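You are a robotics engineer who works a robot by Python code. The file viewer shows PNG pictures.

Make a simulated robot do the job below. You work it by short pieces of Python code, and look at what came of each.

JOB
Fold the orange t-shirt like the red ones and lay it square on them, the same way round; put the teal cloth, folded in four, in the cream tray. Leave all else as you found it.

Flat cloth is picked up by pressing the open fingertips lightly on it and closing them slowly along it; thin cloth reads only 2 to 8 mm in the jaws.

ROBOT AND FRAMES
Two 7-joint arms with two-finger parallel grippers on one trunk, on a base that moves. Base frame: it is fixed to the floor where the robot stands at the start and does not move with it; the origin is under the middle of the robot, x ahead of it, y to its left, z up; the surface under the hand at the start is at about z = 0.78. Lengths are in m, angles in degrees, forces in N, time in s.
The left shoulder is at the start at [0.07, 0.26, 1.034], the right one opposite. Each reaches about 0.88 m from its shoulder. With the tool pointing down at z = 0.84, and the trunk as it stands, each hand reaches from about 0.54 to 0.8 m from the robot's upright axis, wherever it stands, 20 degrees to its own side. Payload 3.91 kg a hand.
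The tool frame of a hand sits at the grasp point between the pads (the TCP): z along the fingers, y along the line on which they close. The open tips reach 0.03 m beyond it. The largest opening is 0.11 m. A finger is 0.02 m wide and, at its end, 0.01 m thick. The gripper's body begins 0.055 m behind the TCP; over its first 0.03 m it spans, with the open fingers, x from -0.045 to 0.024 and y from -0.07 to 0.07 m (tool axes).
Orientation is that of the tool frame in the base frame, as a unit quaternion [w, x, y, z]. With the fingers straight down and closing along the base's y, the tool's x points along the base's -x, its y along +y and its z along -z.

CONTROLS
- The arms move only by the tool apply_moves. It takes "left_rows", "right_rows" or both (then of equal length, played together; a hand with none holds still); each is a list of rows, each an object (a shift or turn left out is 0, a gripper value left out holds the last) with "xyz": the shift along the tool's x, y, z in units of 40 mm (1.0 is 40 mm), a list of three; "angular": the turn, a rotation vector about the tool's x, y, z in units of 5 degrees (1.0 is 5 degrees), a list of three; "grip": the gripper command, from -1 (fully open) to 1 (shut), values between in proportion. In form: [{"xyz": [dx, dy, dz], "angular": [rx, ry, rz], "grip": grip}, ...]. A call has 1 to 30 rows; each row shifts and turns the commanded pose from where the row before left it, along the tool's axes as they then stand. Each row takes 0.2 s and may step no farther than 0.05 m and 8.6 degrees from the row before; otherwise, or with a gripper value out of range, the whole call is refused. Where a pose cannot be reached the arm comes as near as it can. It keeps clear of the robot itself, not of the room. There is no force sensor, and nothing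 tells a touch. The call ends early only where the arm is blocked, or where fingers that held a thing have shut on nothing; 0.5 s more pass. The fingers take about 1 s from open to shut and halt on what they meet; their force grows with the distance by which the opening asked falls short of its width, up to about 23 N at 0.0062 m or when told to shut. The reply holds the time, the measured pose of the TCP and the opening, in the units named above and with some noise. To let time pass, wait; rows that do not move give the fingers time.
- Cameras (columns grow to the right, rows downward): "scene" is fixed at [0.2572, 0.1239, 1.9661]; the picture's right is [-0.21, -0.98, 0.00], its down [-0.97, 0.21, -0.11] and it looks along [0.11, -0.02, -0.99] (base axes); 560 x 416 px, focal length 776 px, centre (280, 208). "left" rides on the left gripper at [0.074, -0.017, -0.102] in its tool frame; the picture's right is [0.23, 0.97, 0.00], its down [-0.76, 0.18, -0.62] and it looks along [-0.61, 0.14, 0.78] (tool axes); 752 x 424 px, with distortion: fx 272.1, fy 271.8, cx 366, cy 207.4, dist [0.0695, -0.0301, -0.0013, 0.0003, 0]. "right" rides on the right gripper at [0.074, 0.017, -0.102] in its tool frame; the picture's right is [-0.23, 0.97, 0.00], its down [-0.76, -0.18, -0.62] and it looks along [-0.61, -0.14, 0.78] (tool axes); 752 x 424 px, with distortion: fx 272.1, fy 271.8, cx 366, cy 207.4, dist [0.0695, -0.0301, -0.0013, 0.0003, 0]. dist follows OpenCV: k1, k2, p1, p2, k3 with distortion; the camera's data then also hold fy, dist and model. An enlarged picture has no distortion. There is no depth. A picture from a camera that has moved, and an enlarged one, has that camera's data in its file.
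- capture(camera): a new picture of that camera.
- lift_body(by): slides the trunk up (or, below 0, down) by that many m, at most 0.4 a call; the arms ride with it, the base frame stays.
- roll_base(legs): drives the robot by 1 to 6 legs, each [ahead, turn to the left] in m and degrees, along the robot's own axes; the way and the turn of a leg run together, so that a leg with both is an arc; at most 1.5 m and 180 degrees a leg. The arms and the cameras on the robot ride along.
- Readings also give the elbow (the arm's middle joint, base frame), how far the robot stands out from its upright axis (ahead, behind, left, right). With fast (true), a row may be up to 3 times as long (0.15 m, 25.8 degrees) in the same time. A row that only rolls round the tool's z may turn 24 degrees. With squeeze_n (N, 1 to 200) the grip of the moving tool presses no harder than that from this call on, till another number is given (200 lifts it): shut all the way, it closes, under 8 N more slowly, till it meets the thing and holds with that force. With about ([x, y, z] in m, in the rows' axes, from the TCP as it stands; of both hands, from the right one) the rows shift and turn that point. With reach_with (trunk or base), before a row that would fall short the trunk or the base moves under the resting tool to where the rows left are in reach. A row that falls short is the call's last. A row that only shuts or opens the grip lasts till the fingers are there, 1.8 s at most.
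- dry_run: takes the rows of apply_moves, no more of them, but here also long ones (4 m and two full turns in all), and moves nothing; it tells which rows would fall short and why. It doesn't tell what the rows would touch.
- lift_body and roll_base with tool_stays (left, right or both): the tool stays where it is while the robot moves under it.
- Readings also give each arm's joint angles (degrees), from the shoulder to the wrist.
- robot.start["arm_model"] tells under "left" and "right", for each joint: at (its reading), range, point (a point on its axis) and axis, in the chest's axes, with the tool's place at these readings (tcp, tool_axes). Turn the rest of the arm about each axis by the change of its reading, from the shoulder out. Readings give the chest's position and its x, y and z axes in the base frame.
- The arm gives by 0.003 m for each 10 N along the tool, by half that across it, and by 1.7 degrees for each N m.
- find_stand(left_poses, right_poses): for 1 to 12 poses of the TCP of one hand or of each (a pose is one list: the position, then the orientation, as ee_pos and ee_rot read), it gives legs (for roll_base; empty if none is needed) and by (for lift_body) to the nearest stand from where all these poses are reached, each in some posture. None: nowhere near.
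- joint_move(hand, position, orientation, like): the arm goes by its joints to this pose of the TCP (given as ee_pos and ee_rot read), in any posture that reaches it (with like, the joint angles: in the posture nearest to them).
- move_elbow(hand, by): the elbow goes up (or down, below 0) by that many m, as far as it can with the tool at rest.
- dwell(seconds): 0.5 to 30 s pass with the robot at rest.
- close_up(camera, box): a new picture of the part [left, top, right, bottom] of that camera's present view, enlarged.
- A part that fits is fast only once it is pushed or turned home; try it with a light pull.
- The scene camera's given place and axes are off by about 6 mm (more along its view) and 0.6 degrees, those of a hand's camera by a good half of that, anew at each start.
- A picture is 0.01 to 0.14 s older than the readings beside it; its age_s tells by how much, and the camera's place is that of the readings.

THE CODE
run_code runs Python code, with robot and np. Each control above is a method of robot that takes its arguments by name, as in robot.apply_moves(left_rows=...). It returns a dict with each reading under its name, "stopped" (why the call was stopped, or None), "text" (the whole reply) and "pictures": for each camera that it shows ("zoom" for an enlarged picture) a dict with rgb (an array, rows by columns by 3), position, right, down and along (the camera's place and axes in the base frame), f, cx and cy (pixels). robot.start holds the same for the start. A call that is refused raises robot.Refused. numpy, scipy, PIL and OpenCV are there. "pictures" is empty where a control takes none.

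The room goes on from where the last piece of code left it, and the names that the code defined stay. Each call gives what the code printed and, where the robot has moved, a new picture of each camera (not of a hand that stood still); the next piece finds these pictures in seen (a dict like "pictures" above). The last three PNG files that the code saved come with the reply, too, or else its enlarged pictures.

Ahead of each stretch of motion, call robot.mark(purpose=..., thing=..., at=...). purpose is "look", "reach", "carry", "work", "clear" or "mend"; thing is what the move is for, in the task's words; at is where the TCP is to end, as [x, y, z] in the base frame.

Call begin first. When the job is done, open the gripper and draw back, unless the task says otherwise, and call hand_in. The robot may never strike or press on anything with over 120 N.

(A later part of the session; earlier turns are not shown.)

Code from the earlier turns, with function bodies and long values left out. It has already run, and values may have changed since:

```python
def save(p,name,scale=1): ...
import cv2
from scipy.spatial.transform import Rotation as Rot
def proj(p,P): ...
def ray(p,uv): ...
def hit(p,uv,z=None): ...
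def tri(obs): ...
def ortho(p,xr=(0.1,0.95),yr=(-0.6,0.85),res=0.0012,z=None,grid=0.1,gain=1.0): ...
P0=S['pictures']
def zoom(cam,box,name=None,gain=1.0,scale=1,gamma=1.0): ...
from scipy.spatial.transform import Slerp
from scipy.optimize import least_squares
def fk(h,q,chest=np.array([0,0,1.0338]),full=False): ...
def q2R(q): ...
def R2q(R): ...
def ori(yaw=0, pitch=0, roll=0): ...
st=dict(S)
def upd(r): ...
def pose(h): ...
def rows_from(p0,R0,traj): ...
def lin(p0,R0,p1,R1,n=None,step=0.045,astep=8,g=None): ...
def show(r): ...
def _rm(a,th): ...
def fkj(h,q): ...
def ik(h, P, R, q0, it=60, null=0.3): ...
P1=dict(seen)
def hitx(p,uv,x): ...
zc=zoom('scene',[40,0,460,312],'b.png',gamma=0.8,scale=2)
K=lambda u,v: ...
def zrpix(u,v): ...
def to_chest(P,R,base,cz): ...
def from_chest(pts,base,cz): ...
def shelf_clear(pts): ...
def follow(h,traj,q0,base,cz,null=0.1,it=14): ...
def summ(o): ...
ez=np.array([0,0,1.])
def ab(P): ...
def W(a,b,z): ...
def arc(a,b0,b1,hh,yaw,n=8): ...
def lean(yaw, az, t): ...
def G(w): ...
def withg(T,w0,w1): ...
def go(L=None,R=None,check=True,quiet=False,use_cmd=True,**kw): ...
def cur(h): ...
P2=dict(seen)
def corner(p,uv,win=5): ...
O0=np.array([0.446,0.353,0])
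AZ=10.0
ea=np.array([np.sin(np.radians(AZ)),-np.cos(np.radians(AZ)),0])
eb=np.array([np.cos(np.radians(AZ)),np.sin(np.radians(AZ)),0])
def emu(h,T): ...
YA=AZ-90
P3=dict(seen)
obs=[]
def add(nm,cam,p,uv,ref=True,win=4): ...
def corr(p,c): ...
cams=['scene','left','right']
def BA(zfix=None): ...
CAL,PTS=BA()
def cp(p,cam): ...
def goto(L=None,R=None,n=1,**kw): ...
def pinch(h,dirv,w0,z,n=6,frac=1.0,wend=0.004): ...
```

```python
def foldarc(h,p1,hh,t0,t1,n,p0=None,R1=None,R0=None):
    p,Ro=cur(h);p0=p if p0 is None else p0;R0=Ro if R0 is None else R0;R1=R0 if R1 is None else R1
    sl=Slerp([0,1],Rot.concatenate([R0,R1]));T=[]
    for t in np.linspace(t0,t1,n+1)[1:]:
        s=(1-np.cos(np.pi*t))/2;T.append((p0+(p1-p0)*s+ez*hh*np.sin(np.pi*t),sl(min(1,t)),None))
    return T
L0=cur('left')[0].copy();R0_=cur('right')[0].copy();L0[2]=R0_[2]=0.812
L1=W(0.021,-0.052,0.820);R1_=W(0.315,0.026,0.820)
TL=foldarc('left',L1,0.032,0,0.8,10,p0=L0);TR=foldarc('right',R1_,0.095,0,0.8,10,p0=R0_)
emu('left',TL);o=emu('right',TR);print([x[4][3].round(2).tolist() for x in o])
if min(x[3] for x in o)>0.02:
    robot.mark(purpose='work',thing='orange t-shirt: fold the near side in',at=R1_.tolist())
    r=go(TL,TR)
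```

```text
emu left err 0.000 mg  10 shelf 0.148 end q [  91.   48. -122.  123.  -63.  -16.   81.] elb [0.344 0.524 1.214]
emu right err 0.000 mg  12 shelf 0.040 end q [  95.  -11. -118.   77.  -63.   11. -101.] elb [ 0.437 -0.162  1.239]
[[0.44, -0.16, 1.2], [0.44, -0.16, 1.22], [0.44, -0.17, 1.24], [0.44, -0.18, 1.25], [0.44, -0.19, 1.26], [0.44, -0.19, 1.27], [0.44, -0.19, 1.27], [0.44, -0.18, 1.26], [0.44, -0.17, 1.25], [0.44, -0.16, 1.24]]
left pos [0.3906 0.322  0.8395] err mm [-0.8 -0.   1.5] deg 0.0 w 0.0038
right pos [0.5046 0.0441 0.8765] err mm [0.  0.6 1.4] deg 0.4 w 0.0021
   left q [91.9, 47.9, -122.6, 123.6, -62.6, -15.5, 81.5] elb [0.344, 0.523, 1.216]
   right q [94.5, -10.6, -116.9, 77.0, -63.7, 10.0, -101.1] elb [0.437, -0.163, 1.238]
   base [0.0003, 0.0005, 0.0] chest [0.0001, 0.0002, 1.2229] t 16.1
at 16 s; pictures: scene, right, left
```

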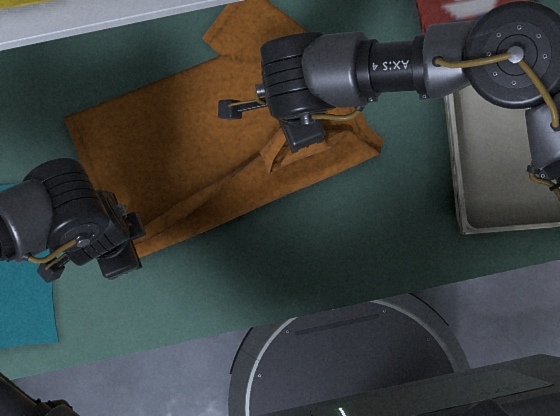

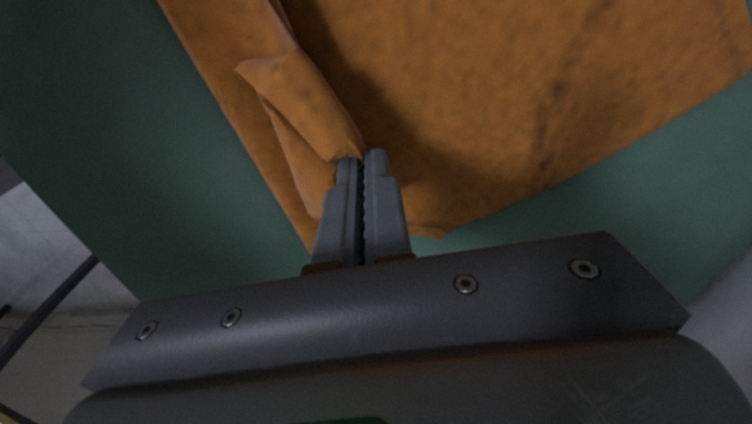

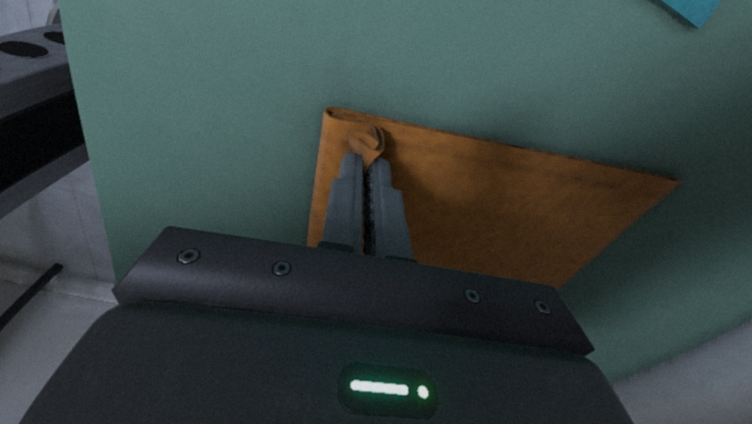

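```python
def orthoab(p,ar=(-0.06,0.52),br=(-0.3,0.3),res=0.0006,z=0.786,gamma=0.7,lines=(),grid=0.05):
    As=np.arange(ar[0],ar[1],res);Bs=np.arange(br[1],br[0],-res)
    B,A=np.meshgrid(Bs,As,indexing='ij')
    X=O0+A[...,None]*ea+B[...,None]*eb+z*ez
    uv=np.nan_to_num(proj(p,X),nan=-10).astype(np.float32)
    im=cv2.remap(np.ascontiguousarray(p['rgb']),uv[...,0],uv[...,1],cv2.INTER_CUBIC)
    im=np.clip(255*(im/255.)**gamma,0,255).astype(np.uint8);ov=im.copy()
    av=np.arange(np.ceil(ar[0]/grid)*grid,ar[1],grid);bv=np.arange(np.ceil(br[0]/grid)*grid,br[1],grid)
    for a in av:c=int(round((a-ar[0])/res));cv2.line(ov,(c,0),(c,im.shape[0]),(255,255,255),1)
    for b in bv:c=int(round((br[1]-b)/res));cv2.line(ov,(0,c),(im.shape[1],c),(255,255,255),1)
    im=cv2.addWeighted(im,0.8,ov,0.2,0)
    for a in av:c=int(round((a-ar[0])/res));cv2.putText(im,'%.2f'%a,(c+2,12),0,0.4,(255,255,0),1)
    for b in bv:c=int(round((br[1]-b)/res));cv2.putText(im,'%.2f'%b,(2,c-2),0,0.4,(255,255,0),1)
    for b in lines:
        c=int(round((br[1]-b)/res))
        for x in range(0,im.shape[1],16):cv2.line(im,(x,c),(x+5,c),(0,255,255),1)
    return im
def sceneab(name='a.png',box=(40,20,440,317),**kw):
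    z=zoom('scene',list(box));save(orthoab(cp(z,'scene'),**kw),name);return z
sceneab(lines=(-0.0885,0.0865),br=(-0.2,0.28))
save(orthoab(cp(seen['left'],'left'),ar=(-0.05,0.2),br=(-0.15,0.2),res=0.0005,lines=(-0.0885,0.0865)),'b.png')
zoom('left',[290,70,450,190],'c.png',gamma=0.7)
```

```text
at 16 s; pictures: a.png, b.png, c.png
```

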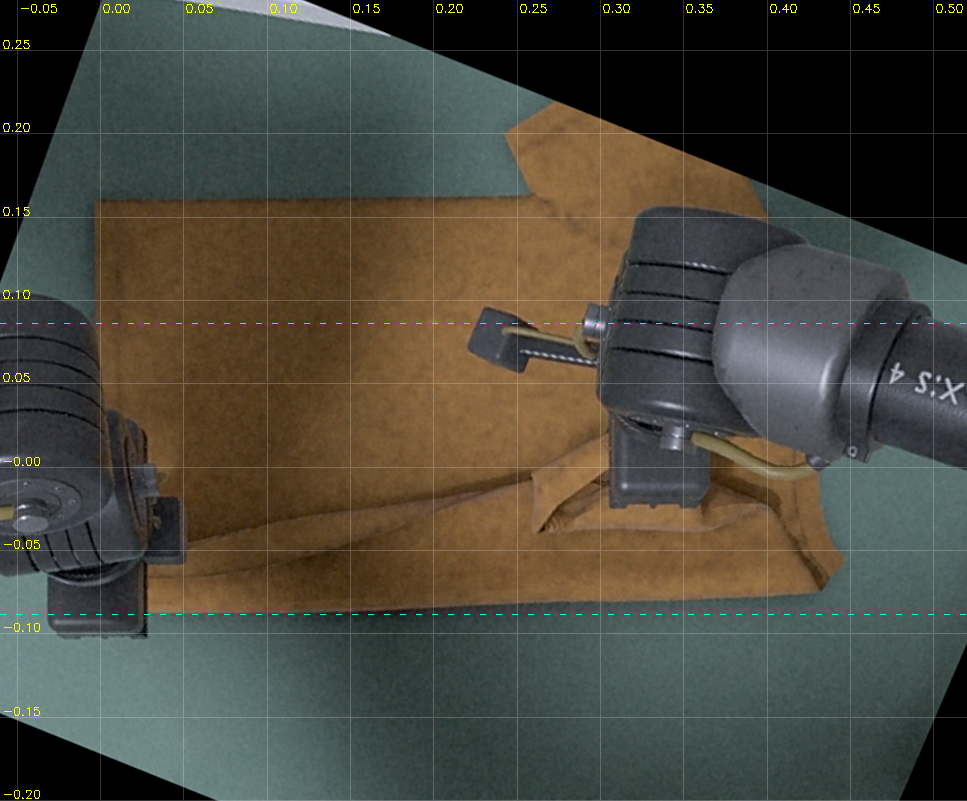

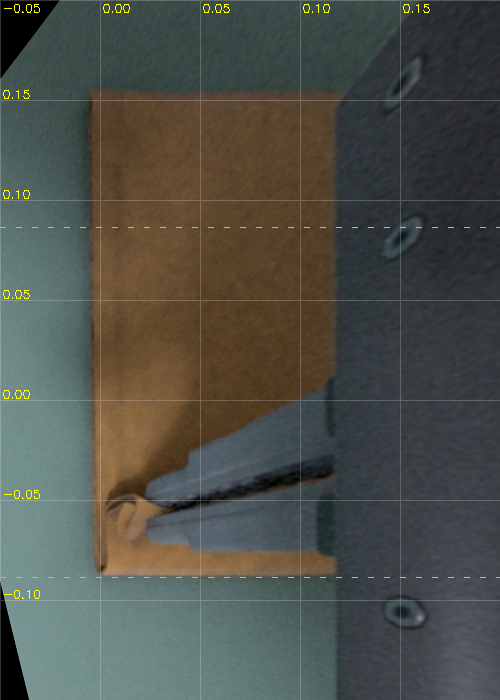

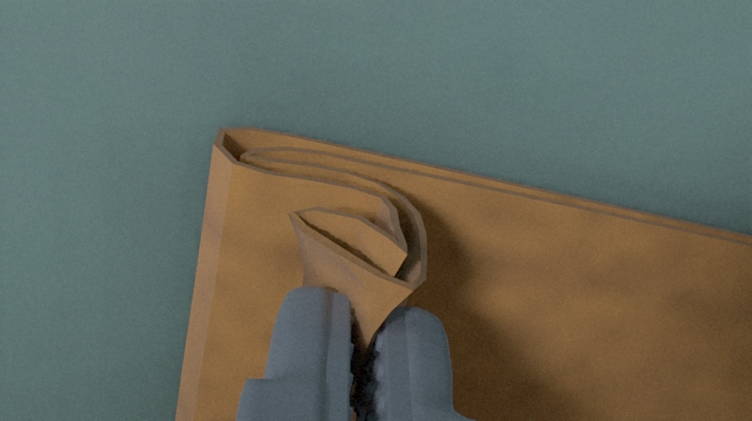

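```python
ZC=0.783
def bh(a,b,h): return W(a,b,ZC+0.03+h)
def path(pts,R,g=None): return [(np.array(p),R,g) for p in pts]
RY=ori(YA)
lb=[(-0.065,0.033),(-0.075,0.040),(-0.087,0.044),(-0.100,0.034),(-0.108,0.026),(-0.098,0.032),(-0.089,0.038),(-0.081,0.034),(-0.073,0.028),(-0.065,0.020),(-0.059,0.013),(-0.055,0.009)]
rb=[(-0.018,0.088),(-0.045,0.113),(-0.076,0.133),(-0.100,0.120),(-0.118,0.100),(-0.104,0.106),(-0.089,0.114),(-0.063,0.091),(-0.037,0.066),(-0.012,0.041),(0.008,0.021),(0.020,0.009)]
TL=path([bh(0.021,*x) for x in lb],RY);TR=path([bh(0.315,*x) for x in rb],RY)
emu('left',TL);o=emu('right',TR)
if min(x[3] for x in o)>0.02:
    robot.mark(purpose='mend',thing='orange t-shirt: set the near fold line',at=TR[-1][0].tolist())
    r=go(TL,TR)
    sceneab(lines=(-0.0925,0.0825),br=(-0.2,0.28))
    zoom('left',[290,70,450,190],'c.png',gamma=0.7)
```

```text
emu left err 0.000 mg  11 shelf 0.148 end q [  89.   47. -123.  121.  -61.  -16.   79.] elb [0.346 0.521 1.204]
emu right err 0.000 mg  10 shelf 0.045 end q [  88.  -13. -121.   66.  -61.   10. -107.] elb [ 0.431 -0.147  1.194]
left pos [0.3945 0.3224 0.823 ] err mm [-1.  -0.4  1. ] deg 0.1 w 0.0038
right pos [0.521  0.0474 0.8241] err mm [0.6 1.1 2.1] deg 0.4 w 0.0021
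   left q [88.7, 47.6, -121.5, 120.8, -61.7, -16.7, 79.1] elb [0.344, 0.522, 1.202]
   right q [88.5, -13.6, -121.8, 66.6, -60.1, 10.2, -106.7] elb [0.431, -0.146, 1.198]
   base [0.0003, 0.0005, 0.0] chest [0.0001, 0.0003, 1.2238] t 19.2
at 20 s; pictures: scene, right, left, a.png, c.png
```

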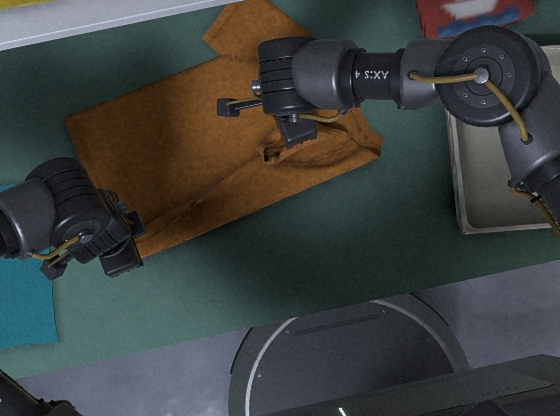

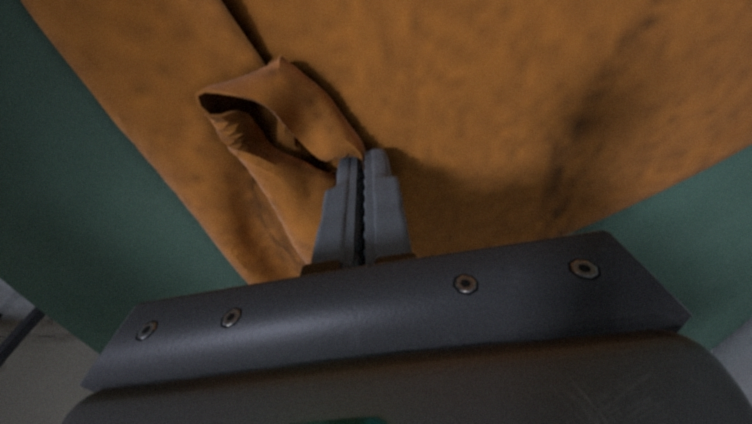

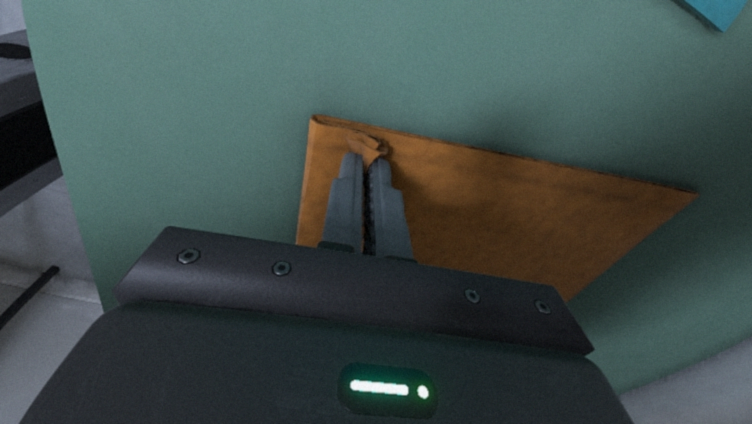

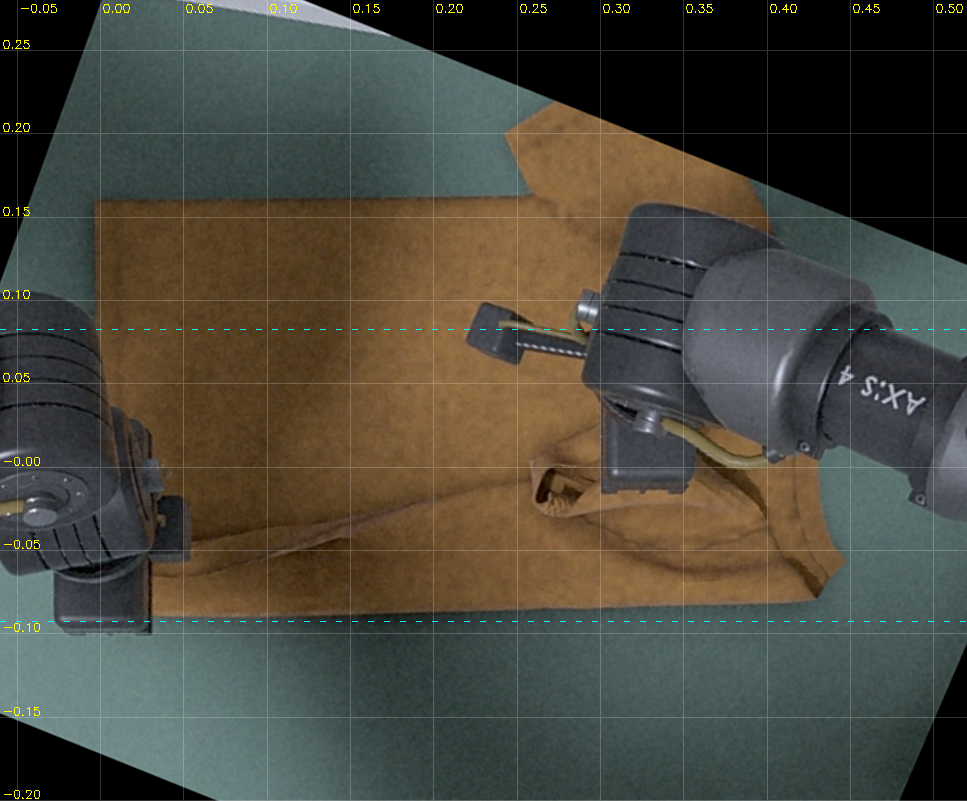

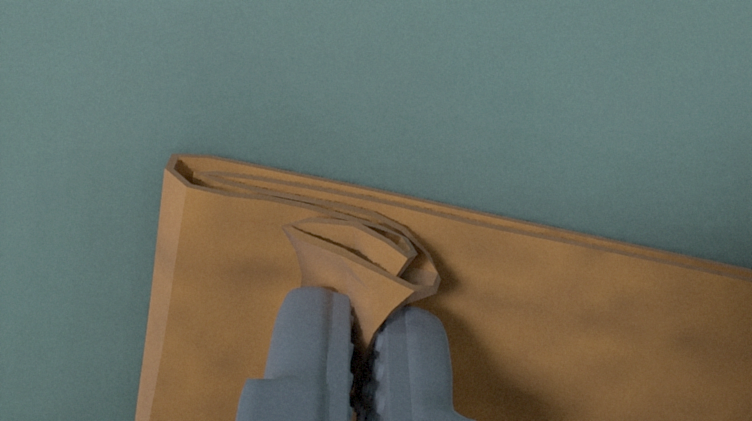

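```python
lb=[(-0.049,0.008,0.014),(-0.042,0.008,0.028),(-0.028,0.008,0.028),(-0.012,0.010,0.028),(0.005,0.030,0.028),(0.03,0.05,0.028)]
rb=[(0.026,0.009,0.014),(0.034,0.009,0.030),(0.048,0.009,0.034),(0.062,0.012,0.034),(0.075,0.032,0.034),(0.085,0.05,0.034)]
TL=[(bh(0.021,b,h),RY,G(w)) for b,h,w in lb];TR=[(bh(0.315,b,h),RY,G(w)) for b,h,w in rb]
emu('left',TL);o=emu('right',TR);print([round(x[3],3) for x in o])
if min(x[3] for x in o)>0.015:
    robot.mark(purpose='clear',thing='orange t-shirt: let go of the near side',at=TR[-1][0].tolist())
    r=go(TL,TR)
    sceneab(lines=(-0.0925,0.0825),br=(-0.2,0.28))
```

```text
emu left err 0.000 mg  20 shelf 0.084 end q [  95.   45. -119.  106.  -64.   -4.   70.] elb [0.357 0.509 1.233]
emu right err 0.000 mg   2 shelf 0.023 end q [  90.  -21. -128.   44.  -62.   27. -118.] elb [ 0.415 -0.102  1.208]
[np.float64(0.055), np.float64(0.054), np.float64(0.052), np.float64(0.049), np.float64(0.037), np.float64(0.023)]
left pos [0.4792 0.3374 0.864 ] err mm [ 0.  -0.1  1. ] deg 0.2 w 0.0277
right pos [0.585  0.0586 0.8648] err mm [0.6 1.1 1.8] deg 0.3 w 0.0336
   left q [94.9, 45.0, -119.1, 106.5, -64.3, -3.5, 69.7] elb [0.357, 0.508, 1.234]
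   right q [89.8, -20.8, -125.6, 43.3, -63.6, 24.6, -119.9] elb [0.415, -0.102, 1.205]
   base [0.0003, 0.0005, 0.0] chest [0.0005, 0.0006, 1.2244] t 21.2
at 21 s; pictures: scene, right, left, a.png
```

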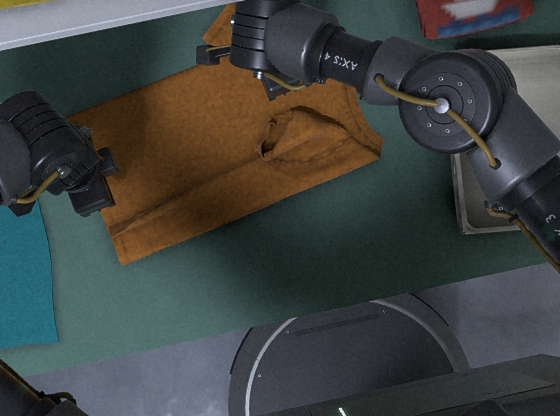

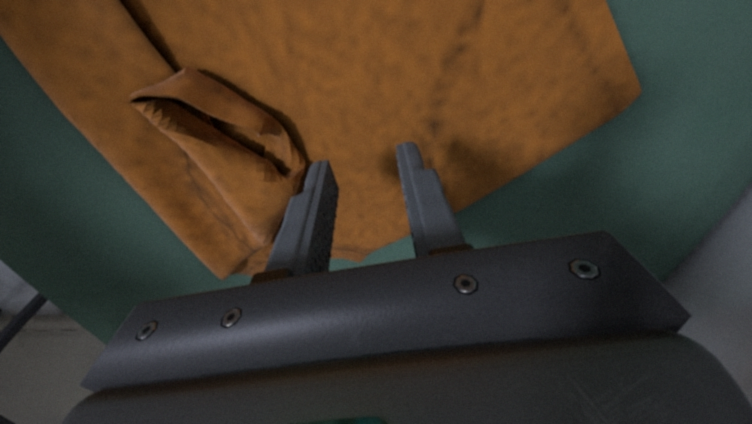

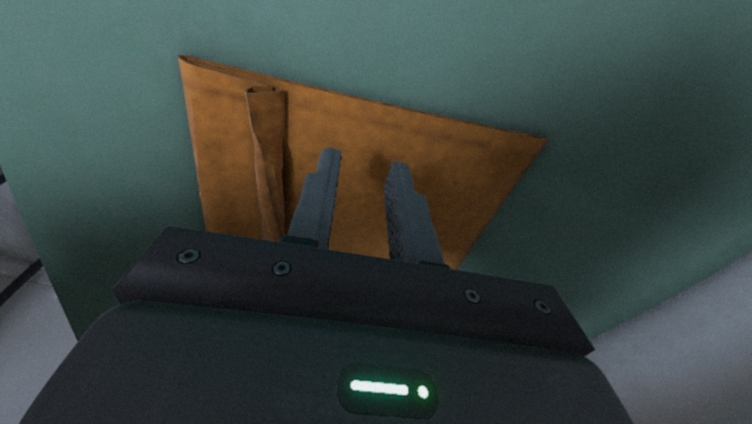

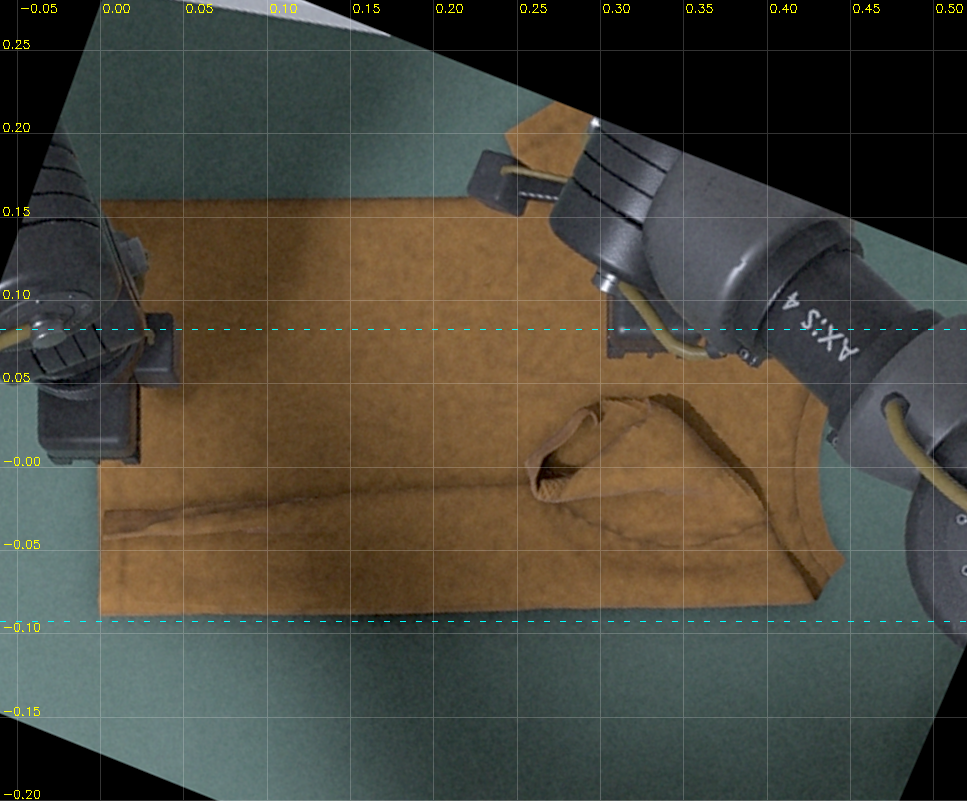

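```python
def tip2tcp(P,R): return np.array(P)-0.03*R.apply([0,0,1])
def contact(P,R):
    # TCP so that the lowest corner of the fingertips is at P
    x=R.apply([1,0,0]);s=-np.sign(x[2]) if abs(x[2])>0.05 else 0
    return np.array(P)-0.03*R.apply([0,0,1])-s*0.009*x
def chain(h,segs,null=0.0,q0=None,base=None,cz=None):
    q=np.array(st[h+'_joint angles'] if q0 is None else q0,float);b=np.array(st['robot x, y, heading'] if base is None else base,float);cz=st['chest position'][2] if cz is None else cz
    last=cur(h);txt=[]
    for s in segs:
        if isinstance(s,dict):
            o=[];b1=np.array(s.get('base',b),float);c1=s.get('cz',cz)
            for t in np.linspace(0,1,8)[1:]:
                o+=follow(h,[last],q,b+(b1-b)*t,cz+(c1-cz)*t,null=null);q=o[-1][0]
            b=b1;cz=c1
        else:
            o=follow(h,s,q,b,cz,null=null);q=o[-1][0];last=s[-1]
        txt.append(summ(o))
    return txt,q
for ln in (30,38,45):
  RL=lean(AZ-180,AZ,ln)
  Rm=lean(AZ-165,AZ,ln)
  s1=lin(*cur('right'),contact(W(0.33,0.17,0.83),Rm),Rm,astep=8)
  s2=lin(*s1[-1][:2],contact(W(0.33,0.235,0.783),RL),RL)
  s3=[(contact(W(0.33,0.235-d,0.783+min(d,0.13,0.29-d+0.008)),RL),RL,None) for d in np.linspace(0,0.29,11)]
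  for hd in (0,10,18,25):
    t,q=chain('right',[s1,{'base':(0,0,hd)},s2,s3]);print(ln,hd,t,q.round())
sl1=lin(*cur('left'),bh(0.02,0.14,0.02),RY);sl2=[(bh(0.02,b,h),RY,None) for b,h in [(0.14,0),(0.085,0.04),(0.04,0.01),(0,0.01)]]
for hd in (0,10,18,25):print('left',hd,chain('left',[sl1,{'base':(0,0,hd)},sl2]))
```

```text
30 0 ['err 0.000 mg   5 shelf 0.023', 'err 0.000 mg  14 shelf 0.050', 'err 0.000 mg   0 shelf 0.065', 'err 0.000 mg   0 shelf 0.039'] [  14.   -9.  -31.  106.  -69. -102.  -93.]
30 10 ['err 0.000 mg   5 shelf 0.023', 'err 0.000 mg  16 shelf 0.020', 'err 0.000 mg  20 shelf 0.033', 'err 0.000 mg   0 shelf 0.012'] [  81.   -1. -118.  114.  -84.  -46.   32.]
30 18 ['err 0.000 mg   5 shelf 0.023', 'err 0.000 mg  18 shelf -0.010', 'err 0.000 mg  26 shelf 0.002', 'err 0.000 mg   0 shelf -0.018'] [  84.    1. -126.  121.  -84.  -46.   47.]
30 25 ['err 0.000 mg   5 shelf 0.023', 'err 0.000 mg  17 shelf -0.036', 'err 0.000 mg  24 shelf -0.020', 'err 0.000 mg   0 shelf -0.045'] [  87.    1. -134.  127.  -84.  -47.   62.]
38 0 ['err 0.000 mg   6 shelf 0.023', 'err 0.000 mg  17 shelf 0.064', 'err 0.000 mg   4 shelf 0.077', 'err 0.000 mg   0 shelf 0.055'] [  78.  -10. -119.  106.  -84.  -54.   26.]
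38 10 ['err 0.000 mg   6 shelf 0.023', 'err 0.000 mg  19 shelf 0.029', 'err 0.000 mg  25 shelf 0.042', 'err 0.000 mg   0 shelf 0.016'] [  85.  -12. -132.  115.  -84.  -50.   51.]
38 18 ['err 0.000 mg   6 shelf 0.023', 'err 0.000 mg  21 shelf -0.003', 'err 0.000 mg  31 shelf 0.011', 'err 0.000 mg   0 shelf -0.017'] [  88.  -14. -142.  122.  -84.  -49.   70.]
38 25 ['err 0.000 mg   6 shelf 0.023', 'err 0.000 mg  18 shelf -0.025', 'err 0.000 mg  28 shelf -0.008', 'err 0.009 mg   0 shelf -0.045'] [  88.  -13. -147.  127.  -84.  -48.   80.]
45 0 ['err 0.000 mg   7 shelf 0.023', 'err 0.000 mg  20 shelf 0.077', 'err 0.000 mg  11 shelf 0.090', 'err 0.000 mg   0 shelf 0.063'] [  83.  -21. -133.  107.  -84.  -56.   45.]
45 10 ['err 0.000 mg   7 shelf 0.023', 'err 0.000 mg  22 shelf 0.038', 'err 0.000 mg  28 shelf 0.051', 'err 0.006 mg   0 shelf 0.017'] [  87.  -23. -145.  115.  -84.  -51.   67.]
45 18 ['err 0.000 mg   7 shelf 0.023', 'err 0.000 mg  23 shelf 0.012', 'err 0.000 mg  37 shelf 0.024', 'err 0.022 mg   0 shelf -0.016'] [  88.  -20. -147.  120.  -84.  -48.   75.]
45 25 ['err 0.000 mg   7 shelf 0.023', 'err 0.000 mg  18 shelf -0.003', 'err 0.000 mg  33 shelf 0.010', 'err 0.040 mg   0 shelf -0.041'] [  89.  -14. -147.  124.  -84.  -46.   79.]
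left 0 (['err 0.000 mg  21 shelf 0.039', 'err 0.000 mg  24 shelf 0.039', 'err 0.000 mg  21 shelf 0.049'], array([  88.991177  ,   45.80695901, -119.49331658,  109.05204766,
        -61.37777393,  -10.1154775 ,   70.83860025]))
left 10 (['err 0.000 mg  21 shelf 0.039', 'err 0.000 mg  23 shelf 0.040', 'err 0.000 mg  20 shelf 0.063'], array([  88.15467195,   31.44686572, -116.95267734,   98.81415932,
        -62.58409209,   -5.66099639,   66.35909554]))
left 18 (['err 0.000 mg  21 shelf 0.039', 'err 0.000 mg  18 shelf 0.041', 'err 0.000 mg  15 shelf 0.071'], array([  84.84249476,   21.07246342, -110.47308677,   88.45425277,
        -67.5573523 ,   -4.21238967,   59.41491498]))
left 25 (['err 0.000 mg  21 shelf 0.039', 'err 0.020 mg   0 shelf 0.042', 'err 0.031 mg   0 shelf 0.066'], array([  96.51000719,    3.64163951, -136.424634  ,   83.63287464,
        -44.67623531,   11.06275517,   66.8333097 ]))
at 21 s; pictures: none, as the robot has not moved
```

```python
RL=lean(AZ-180,AZ,42)
pr_h=contact(W(0.33,0.236,0.803),RL)
p,Ro=cur('right')
TR=lin(p,Ro,pr_h,RL,astep=8.3);n=len(TR)
TR=[(p+(pr_h-p)*((i+1)/n)**1.6+ez*0.01*np.sin(np.pi*(i+1)/n),T[1],G(0.034)) for i,T in enumerate(TR)]
TL=lin(*cur('left'),bh(0.02,0.140,0.018),RY,n=n,g=G(0.028))
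emu('left',TL);o=emu('right',TR);print(n,[round(float(x[3]),3) for x in o],[round(float(x[2])) for x in o])
if min(x[3] for x in o)>0.02:
    robot.mark(purpose='reach',thing='orange t-shirt, far hem corner and far sleeve',at=contact(W(0.33,0.236,0.783),RL).tolist())
    r=go(TL,TR)
    save(orthoab(cp(seen['right'],'right'),ar=(0.2,0.45),br=(0.1,0.32),res=0.0004,z=0.783,grid=0.02),'a.png')
    save(orthoab(cp(seen['left'],'left'),ar=(-0.05,0.1),br=(0.05,0.22),res=0.0003,z=0.783,grid=0.02),'b.png')
```

```text
emu left err 0.000 mg  20 shelf 0.040 end q [  90.   34. -121.   74.  -60.    8.   52.] elb [0.399 0.449 1.209]
emu right err 0.000 mg   7 shelf 0.022 end q [  73.  -12. -102.   38.  -36.  -29.  -59.] elb [ 0.415 -0.149  1.111]
12 [0.022, 0.022, 0.024, 0.027, 0.03, 0.035, 0.041, 0.049, 0.057, 0.066, 0.076, 0.088] [7, 10, 13, 15, 17, 18, 18, 18, 17, 16, 14, 11]
left pos [0.5872 0.3568 0.8311] err mm [-0.1 -0.8  0.1] deg 0.1 w 0.0277
right pos [0.7225 0.0669 0.8339] err mm [-0.   0.2  2.6] deg 0.5 w 0.0336
   left q [90.5, 33.8, -121.6, 74.1, -59.8, 8.7, 52.5] elb [0.399, 0.449, 1.209]
   right q [73.3, -11.7, -102.1, 39.6, -36.5, -30.3, -58.4] elb [0.417, -0.153, 1.111]
   base [0.0003, 0.0005, 0.0] chest [0.0002, 0.0001, 1.222] t 24.2
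at 24 s; pictures: scene, right, left, a.png, b.png
```

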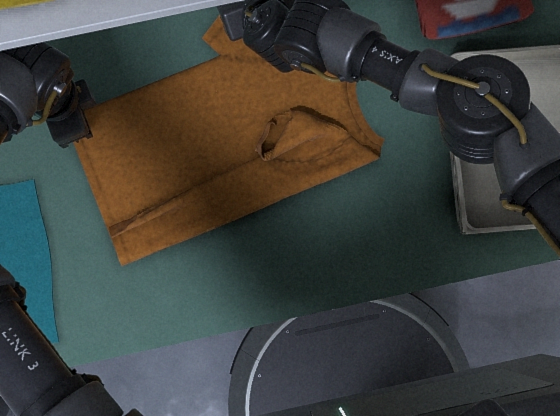

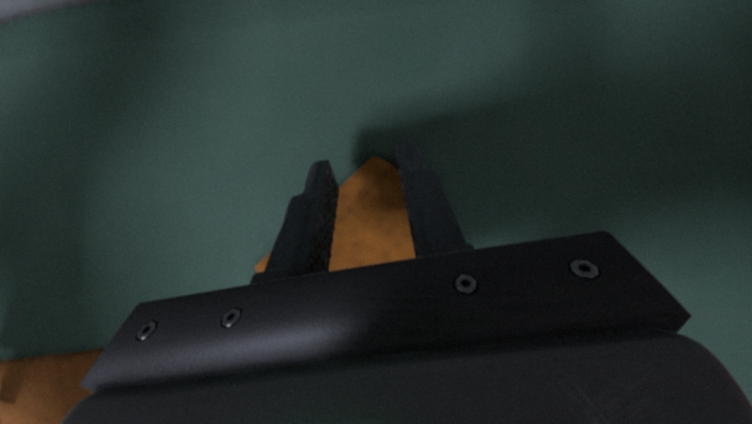

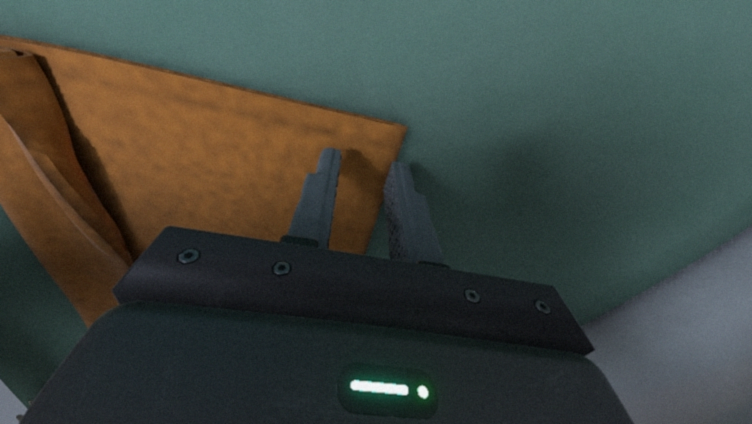

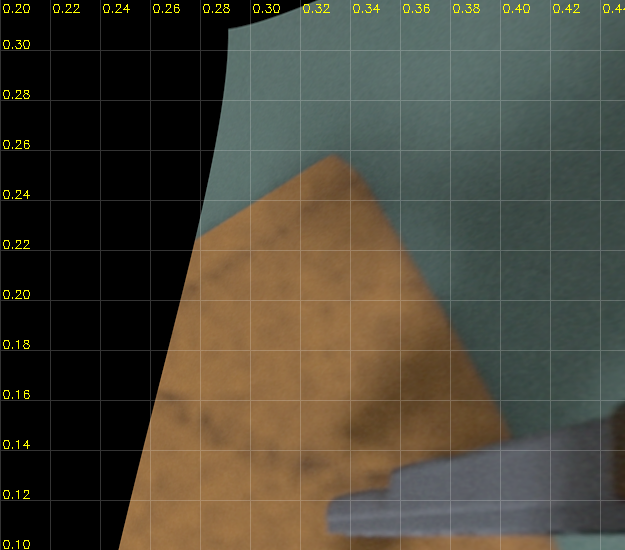

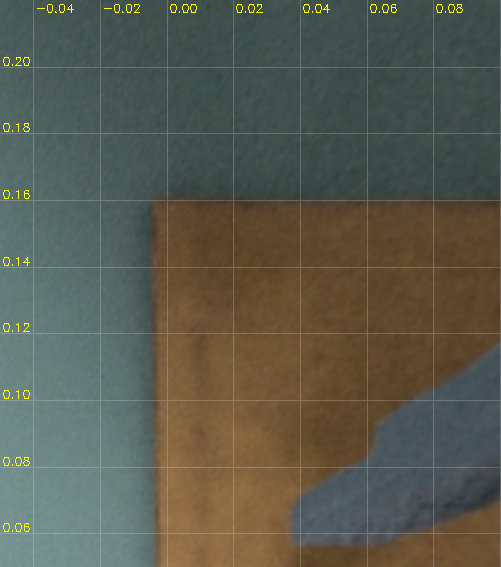

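```python
r=goto((W(0.019,0.141,0.8105),None),(contact(W(0.331,0.236,0.7795),RL),None),n=2,quiet=True)
zoom('left',[290,90,450,200],'a.png',gamma=0.7);zoom('right',[280,110,450,230],'b.png',gamma=0.5)
```

```text
left pos [0.5877 0.3582 0.8122] err mm [-0.5 -0.6  1.7] deg 0.1 w 0.0275
right pos [0.723  0.066  0.8117] err mm [0.3 0.3 3.9] deg 0.7 w 0.0338
at 25 s; pictures: scene, right, left, a.png, b.png
```

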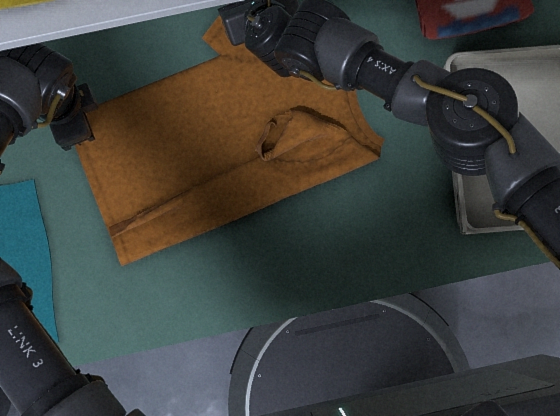

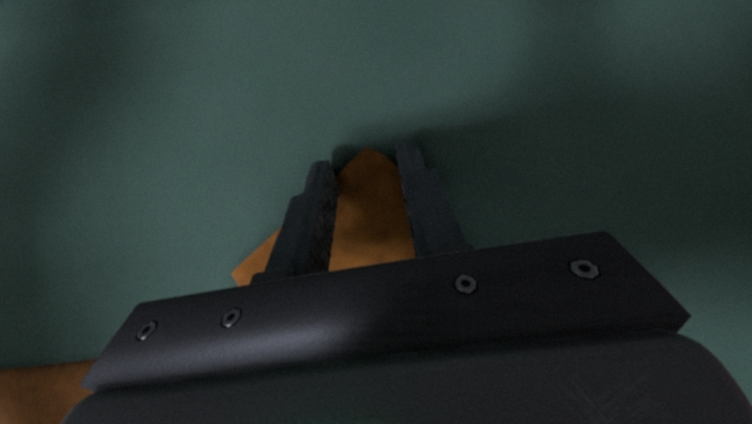

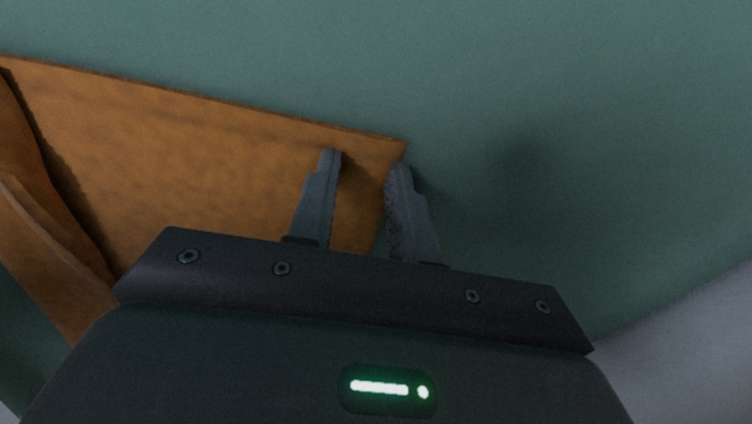

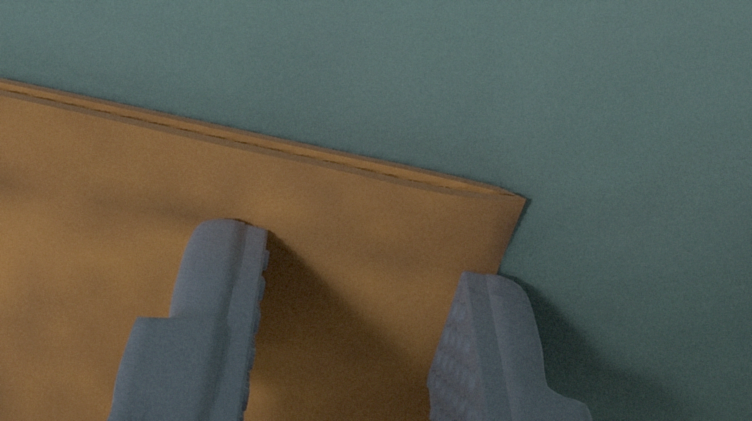

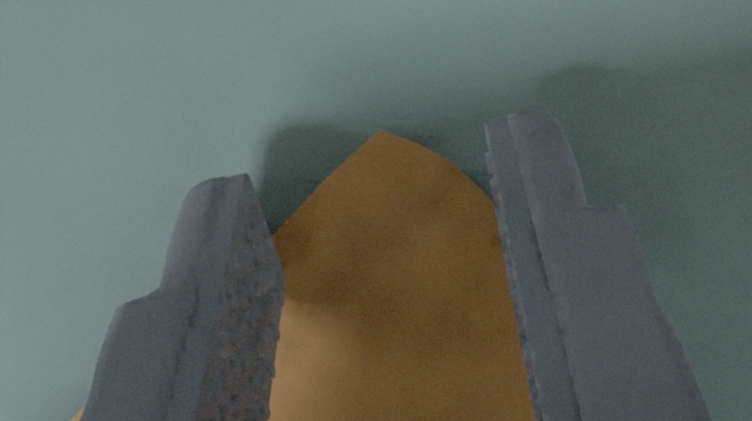

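```python
robot.mark(purpose='work',thing='orange t-shirt: pinch the far side',at=cur('right')[0].tolist())
r=go(pinch('left',-eb,0.028,0.8102,n=5),pinch('right',-ea,0.034,cur('right')[0][2]-0.0008,n=5,frac=0.4),quiet=True)
zoom('left',[290,90,450,200],'a.png',gamma=0.7);zoom('right',[280,110,450,230],'b.png',gamma=0.5)
```

```text
left pos [0.5766 0.3561 0.8123] err mm [ 0.3 -0.6  2.1] deg 0.2 w 0.0
right pos [0.7222 0.0713 0.8112] err mm [ 0.5 -0.3  4.2] deg 0.7 w 0.0029
at 27 s; pictures: scene, right, left, a.png, b.png
```

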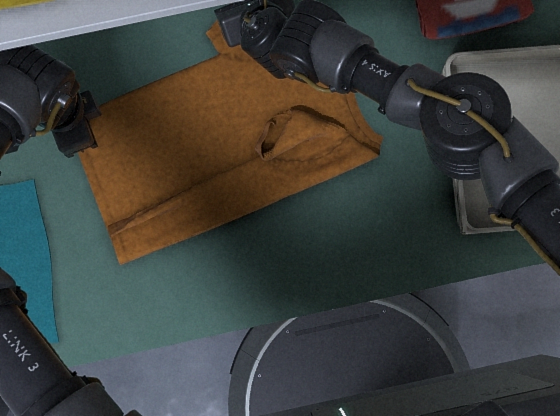

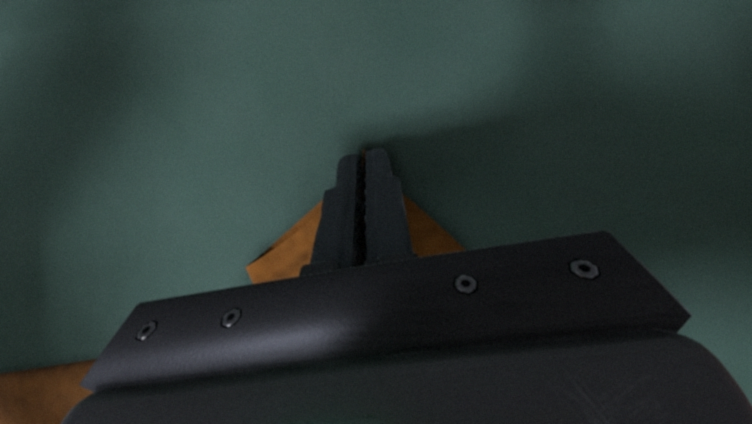

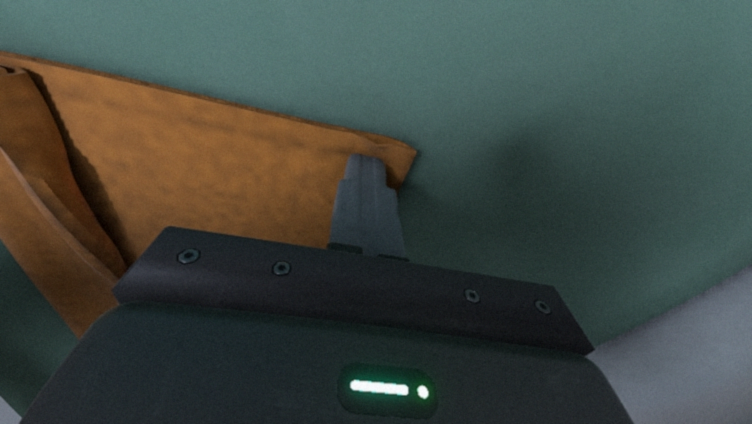

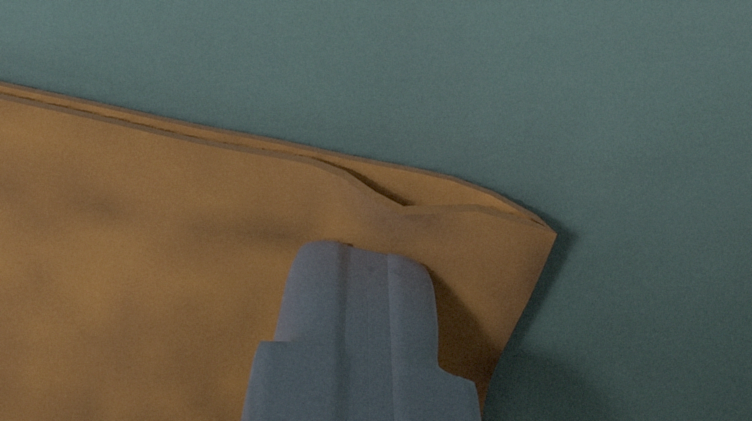

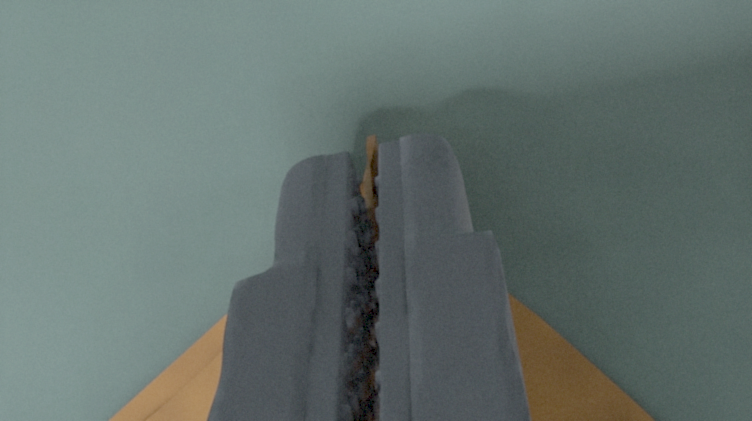

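```python
sceneab(lines=(-0.0925,0.0825),br=(-0.15,0.28))
save(orthoab(cp(seen['left'],'left'),ar=(-0.05,0.1),br=(0.05,0.22),res=0.0003,z=0.783,grid=0.02),'b.png')
```

```text
at 27 s; pictures: a.png, b.png
```

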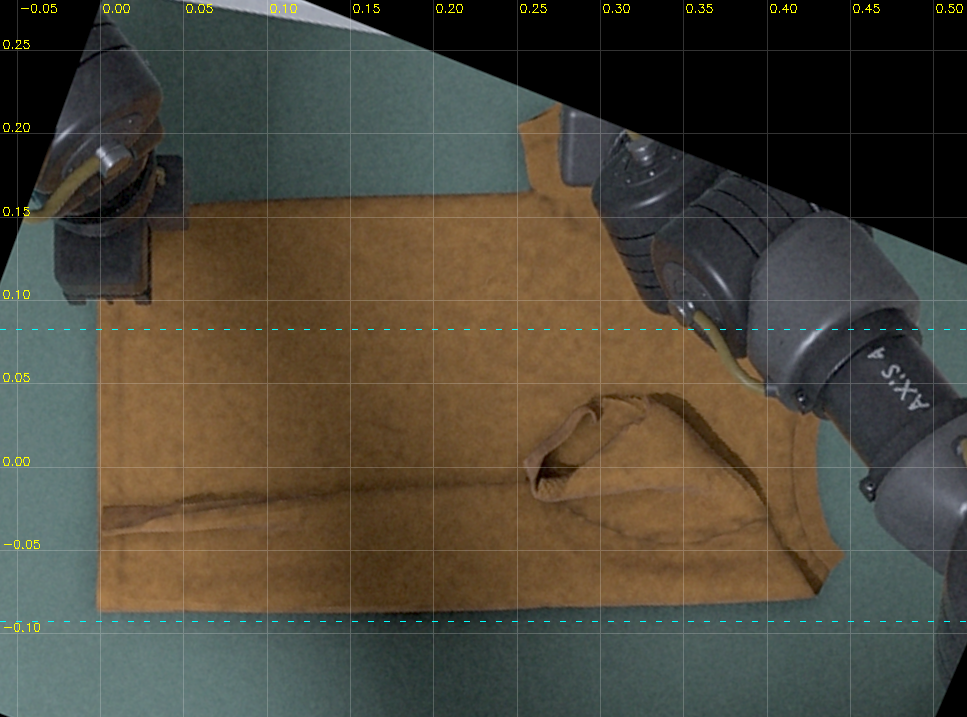

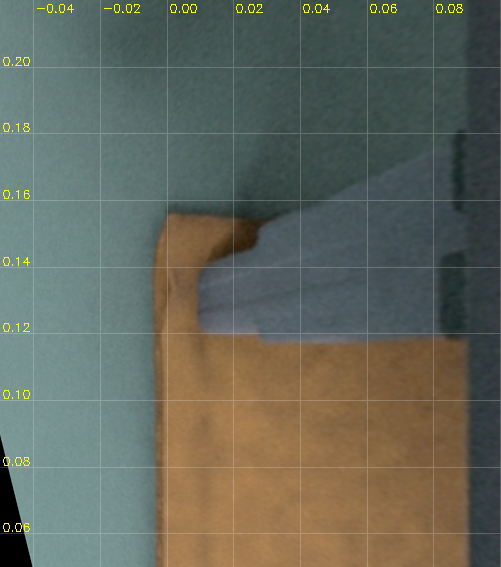

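```python
robot.mark(purpose='mend',thing='orange t-shirt: pinch the far hem corner again',at=W(0.02,0.12,0.81).tolist())
T=[(W(0.019,0.130,0.822),RY,1.0),(W(0.02,0.135,0.824),RY,G(0.02)),(W(0.02,0.137,0.824),RY,G(0.038)),(W(0.02,0.137,0.822),RY,G(0.038)),(W(0.02,0.137,0.817),RY,G(0.038)),(W(0.02,0.137,0.8102),RY,G(0.038))]
r=go(T,None,quiet=True)
zoom('left',[290,90,450,200],'a.png',gamma=0.7)
save(orthoab(cp(r['pictures']['left'],'left'),ar=(-0.05,0.1),br=(0.05,0.22),res=0.0003,z=0.783,grid=0.02),'b.png')
```

```text
left pos [0.5838 0.3566 0.8124] err mm [-0.6 -0.5  2.2] deg 0.2 w 0.0376
Traceback (most recent call last):
  File "code27", line 6, in <module>
    save(orthoab(cp(r['pictures']['left'],'left'),ar=(-0.05,0.1),br=(0.05,0.22),res=0.0003,z=0.783,grid=0.02),'b.png')
                    ~~~~~~~~~~~~~^^^^^^^^
KeyError: 'left'
at 29 s; pictures: scene, left, a.png
```

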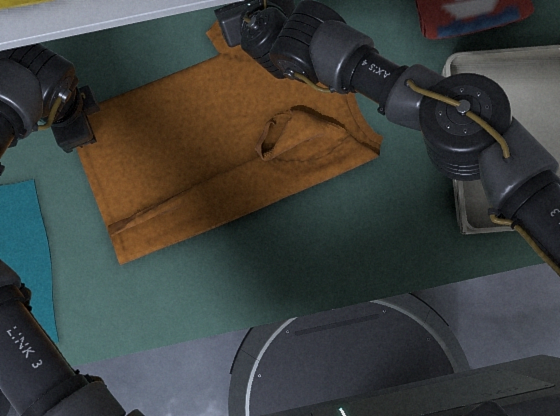

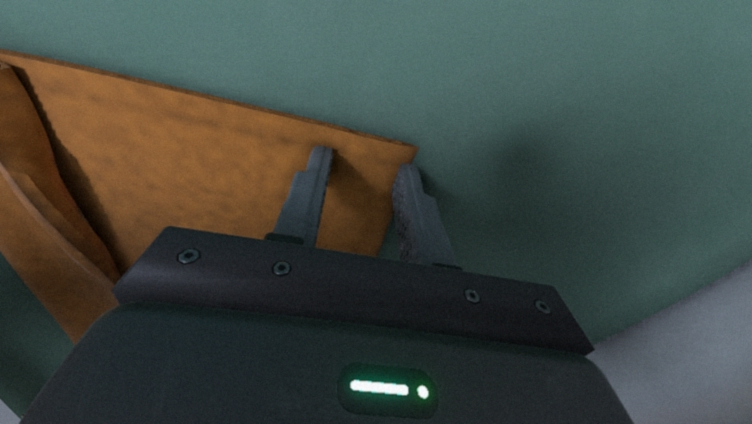

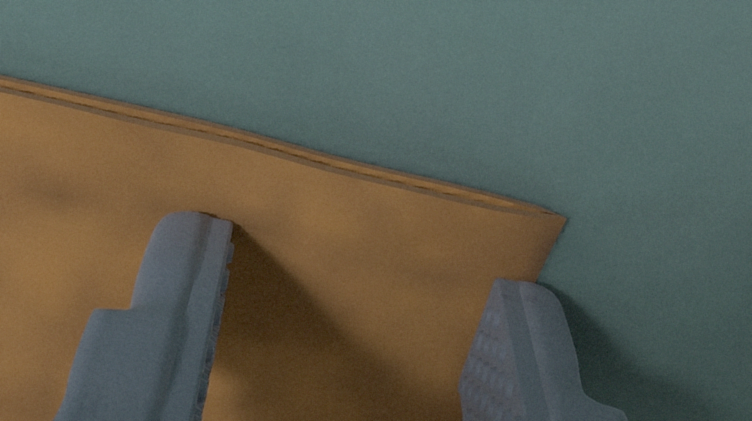

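```python
r=go(pinch('left',-eb,0.038,0.8097,n=8,frac=0.85),None,quiet=True)
zoom('left',[290,90,450,200],'a.png',gamma=0.7)
```

```text
left pos [0.5706 0.3538 0.8124] err mm [ 0.4 -0.8  2.7] deg 0.1 w 0.0038
at 31 s; pictures: scene, left, a.png
```

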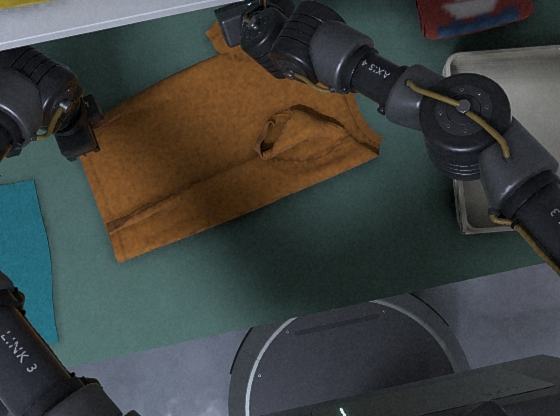

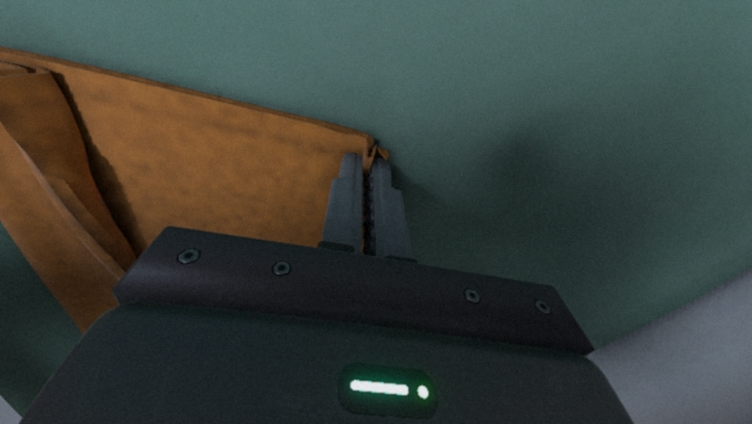

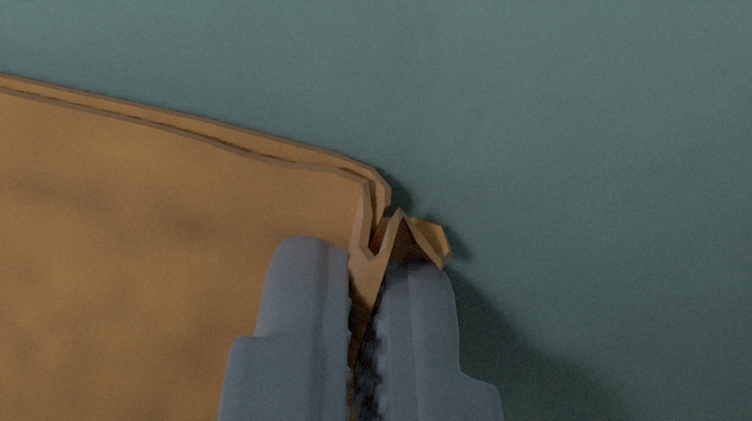

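```python
sceneab(lines=(-0.085,0.09),br=(-0.15,0.28))
print(ab(cur('left')[0]))
def tri_path(b0,b1,n,hmax=1,hend=0.009,sgn=-1):
    # flap point from b0 to b1: up at ~50 deg, level, down at 45 deg
    D=abs(b1-b0);out=[]
    for d in np.linspace(0,D,n+1)[1:]:
        out.append((b0+np.sign(b1-b0)*d,min(1.15*d,hmax,D-d+hend)))
    return out
NN=12
rb=tri_path(0.236,-0.045,NN,hmax=0.135,hend=0.014)
for l_end in (42,35,30):
    lns=np.interp(np.arange(NN),[0,5,NN-1],[42,42,l_end])
    TR=[(contact(W(0.326,b,0.783+h),lean(AZ-180,AZ,l)),lean(AZ-180,AZ,l),None) for (b,h),l in zip(rb,lns)]
    o=emu('right',TR);print([round(float(x[3]),3) for x in o],[round(float(x[2])) for x in o])
    print(robot.dry_run(right_rows=rows_from(*cur('right'),TR))['text'])
```

```text
(0.02, 0.1225)
emu right err 0.000 mg   0 shelf 0.061 end q [  81.  -14. -123.  106.  -84.  -56.   32.] elb [ 0.424 -0.144  1.148]
[0.085, 0.073, 0.066, 0.062, 0.061, 0.068, 0.063, 0.064, 0.067, 0.071, 0.077, 0.087] [14, 18, 20, 18, 7, 1, 0, 0, 0, 0, 0, 0]
every row is in reach
emu right err 0.000 mg   0 shelf 0.061 end q [  77.   -7. -112.  104.  -84.  -52.   18.] elb [ 0.43  -0.185  1.128]
[0.085, 0.073, 0.066, 0.062, 0.061, 0.068, 0.062, 0.064, 0.067, 0.071, 0.078, 0.087] [14, 18, 20, 18, 7, 1, 0, 0, 0, 0, 0, 0]
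every row is in reach
emu right err 0.000 mg   0 shelf 0.061 end q [  75.   -4. -106.  103.  -84.  -47.   10.] elb [ 0.43  -0.201  1.119]
[0.085, 0.073, 0.066, 0.062, 0.061, 0.068, 0.062, 0.064, 0.067, 0.071, 0.079, 0.09] [14, 18, 20, 18, 7, 1, 0, 0, 0, 0, 0, 0]
every row is in reach
at 31 s; pictures: scene, a.png
```

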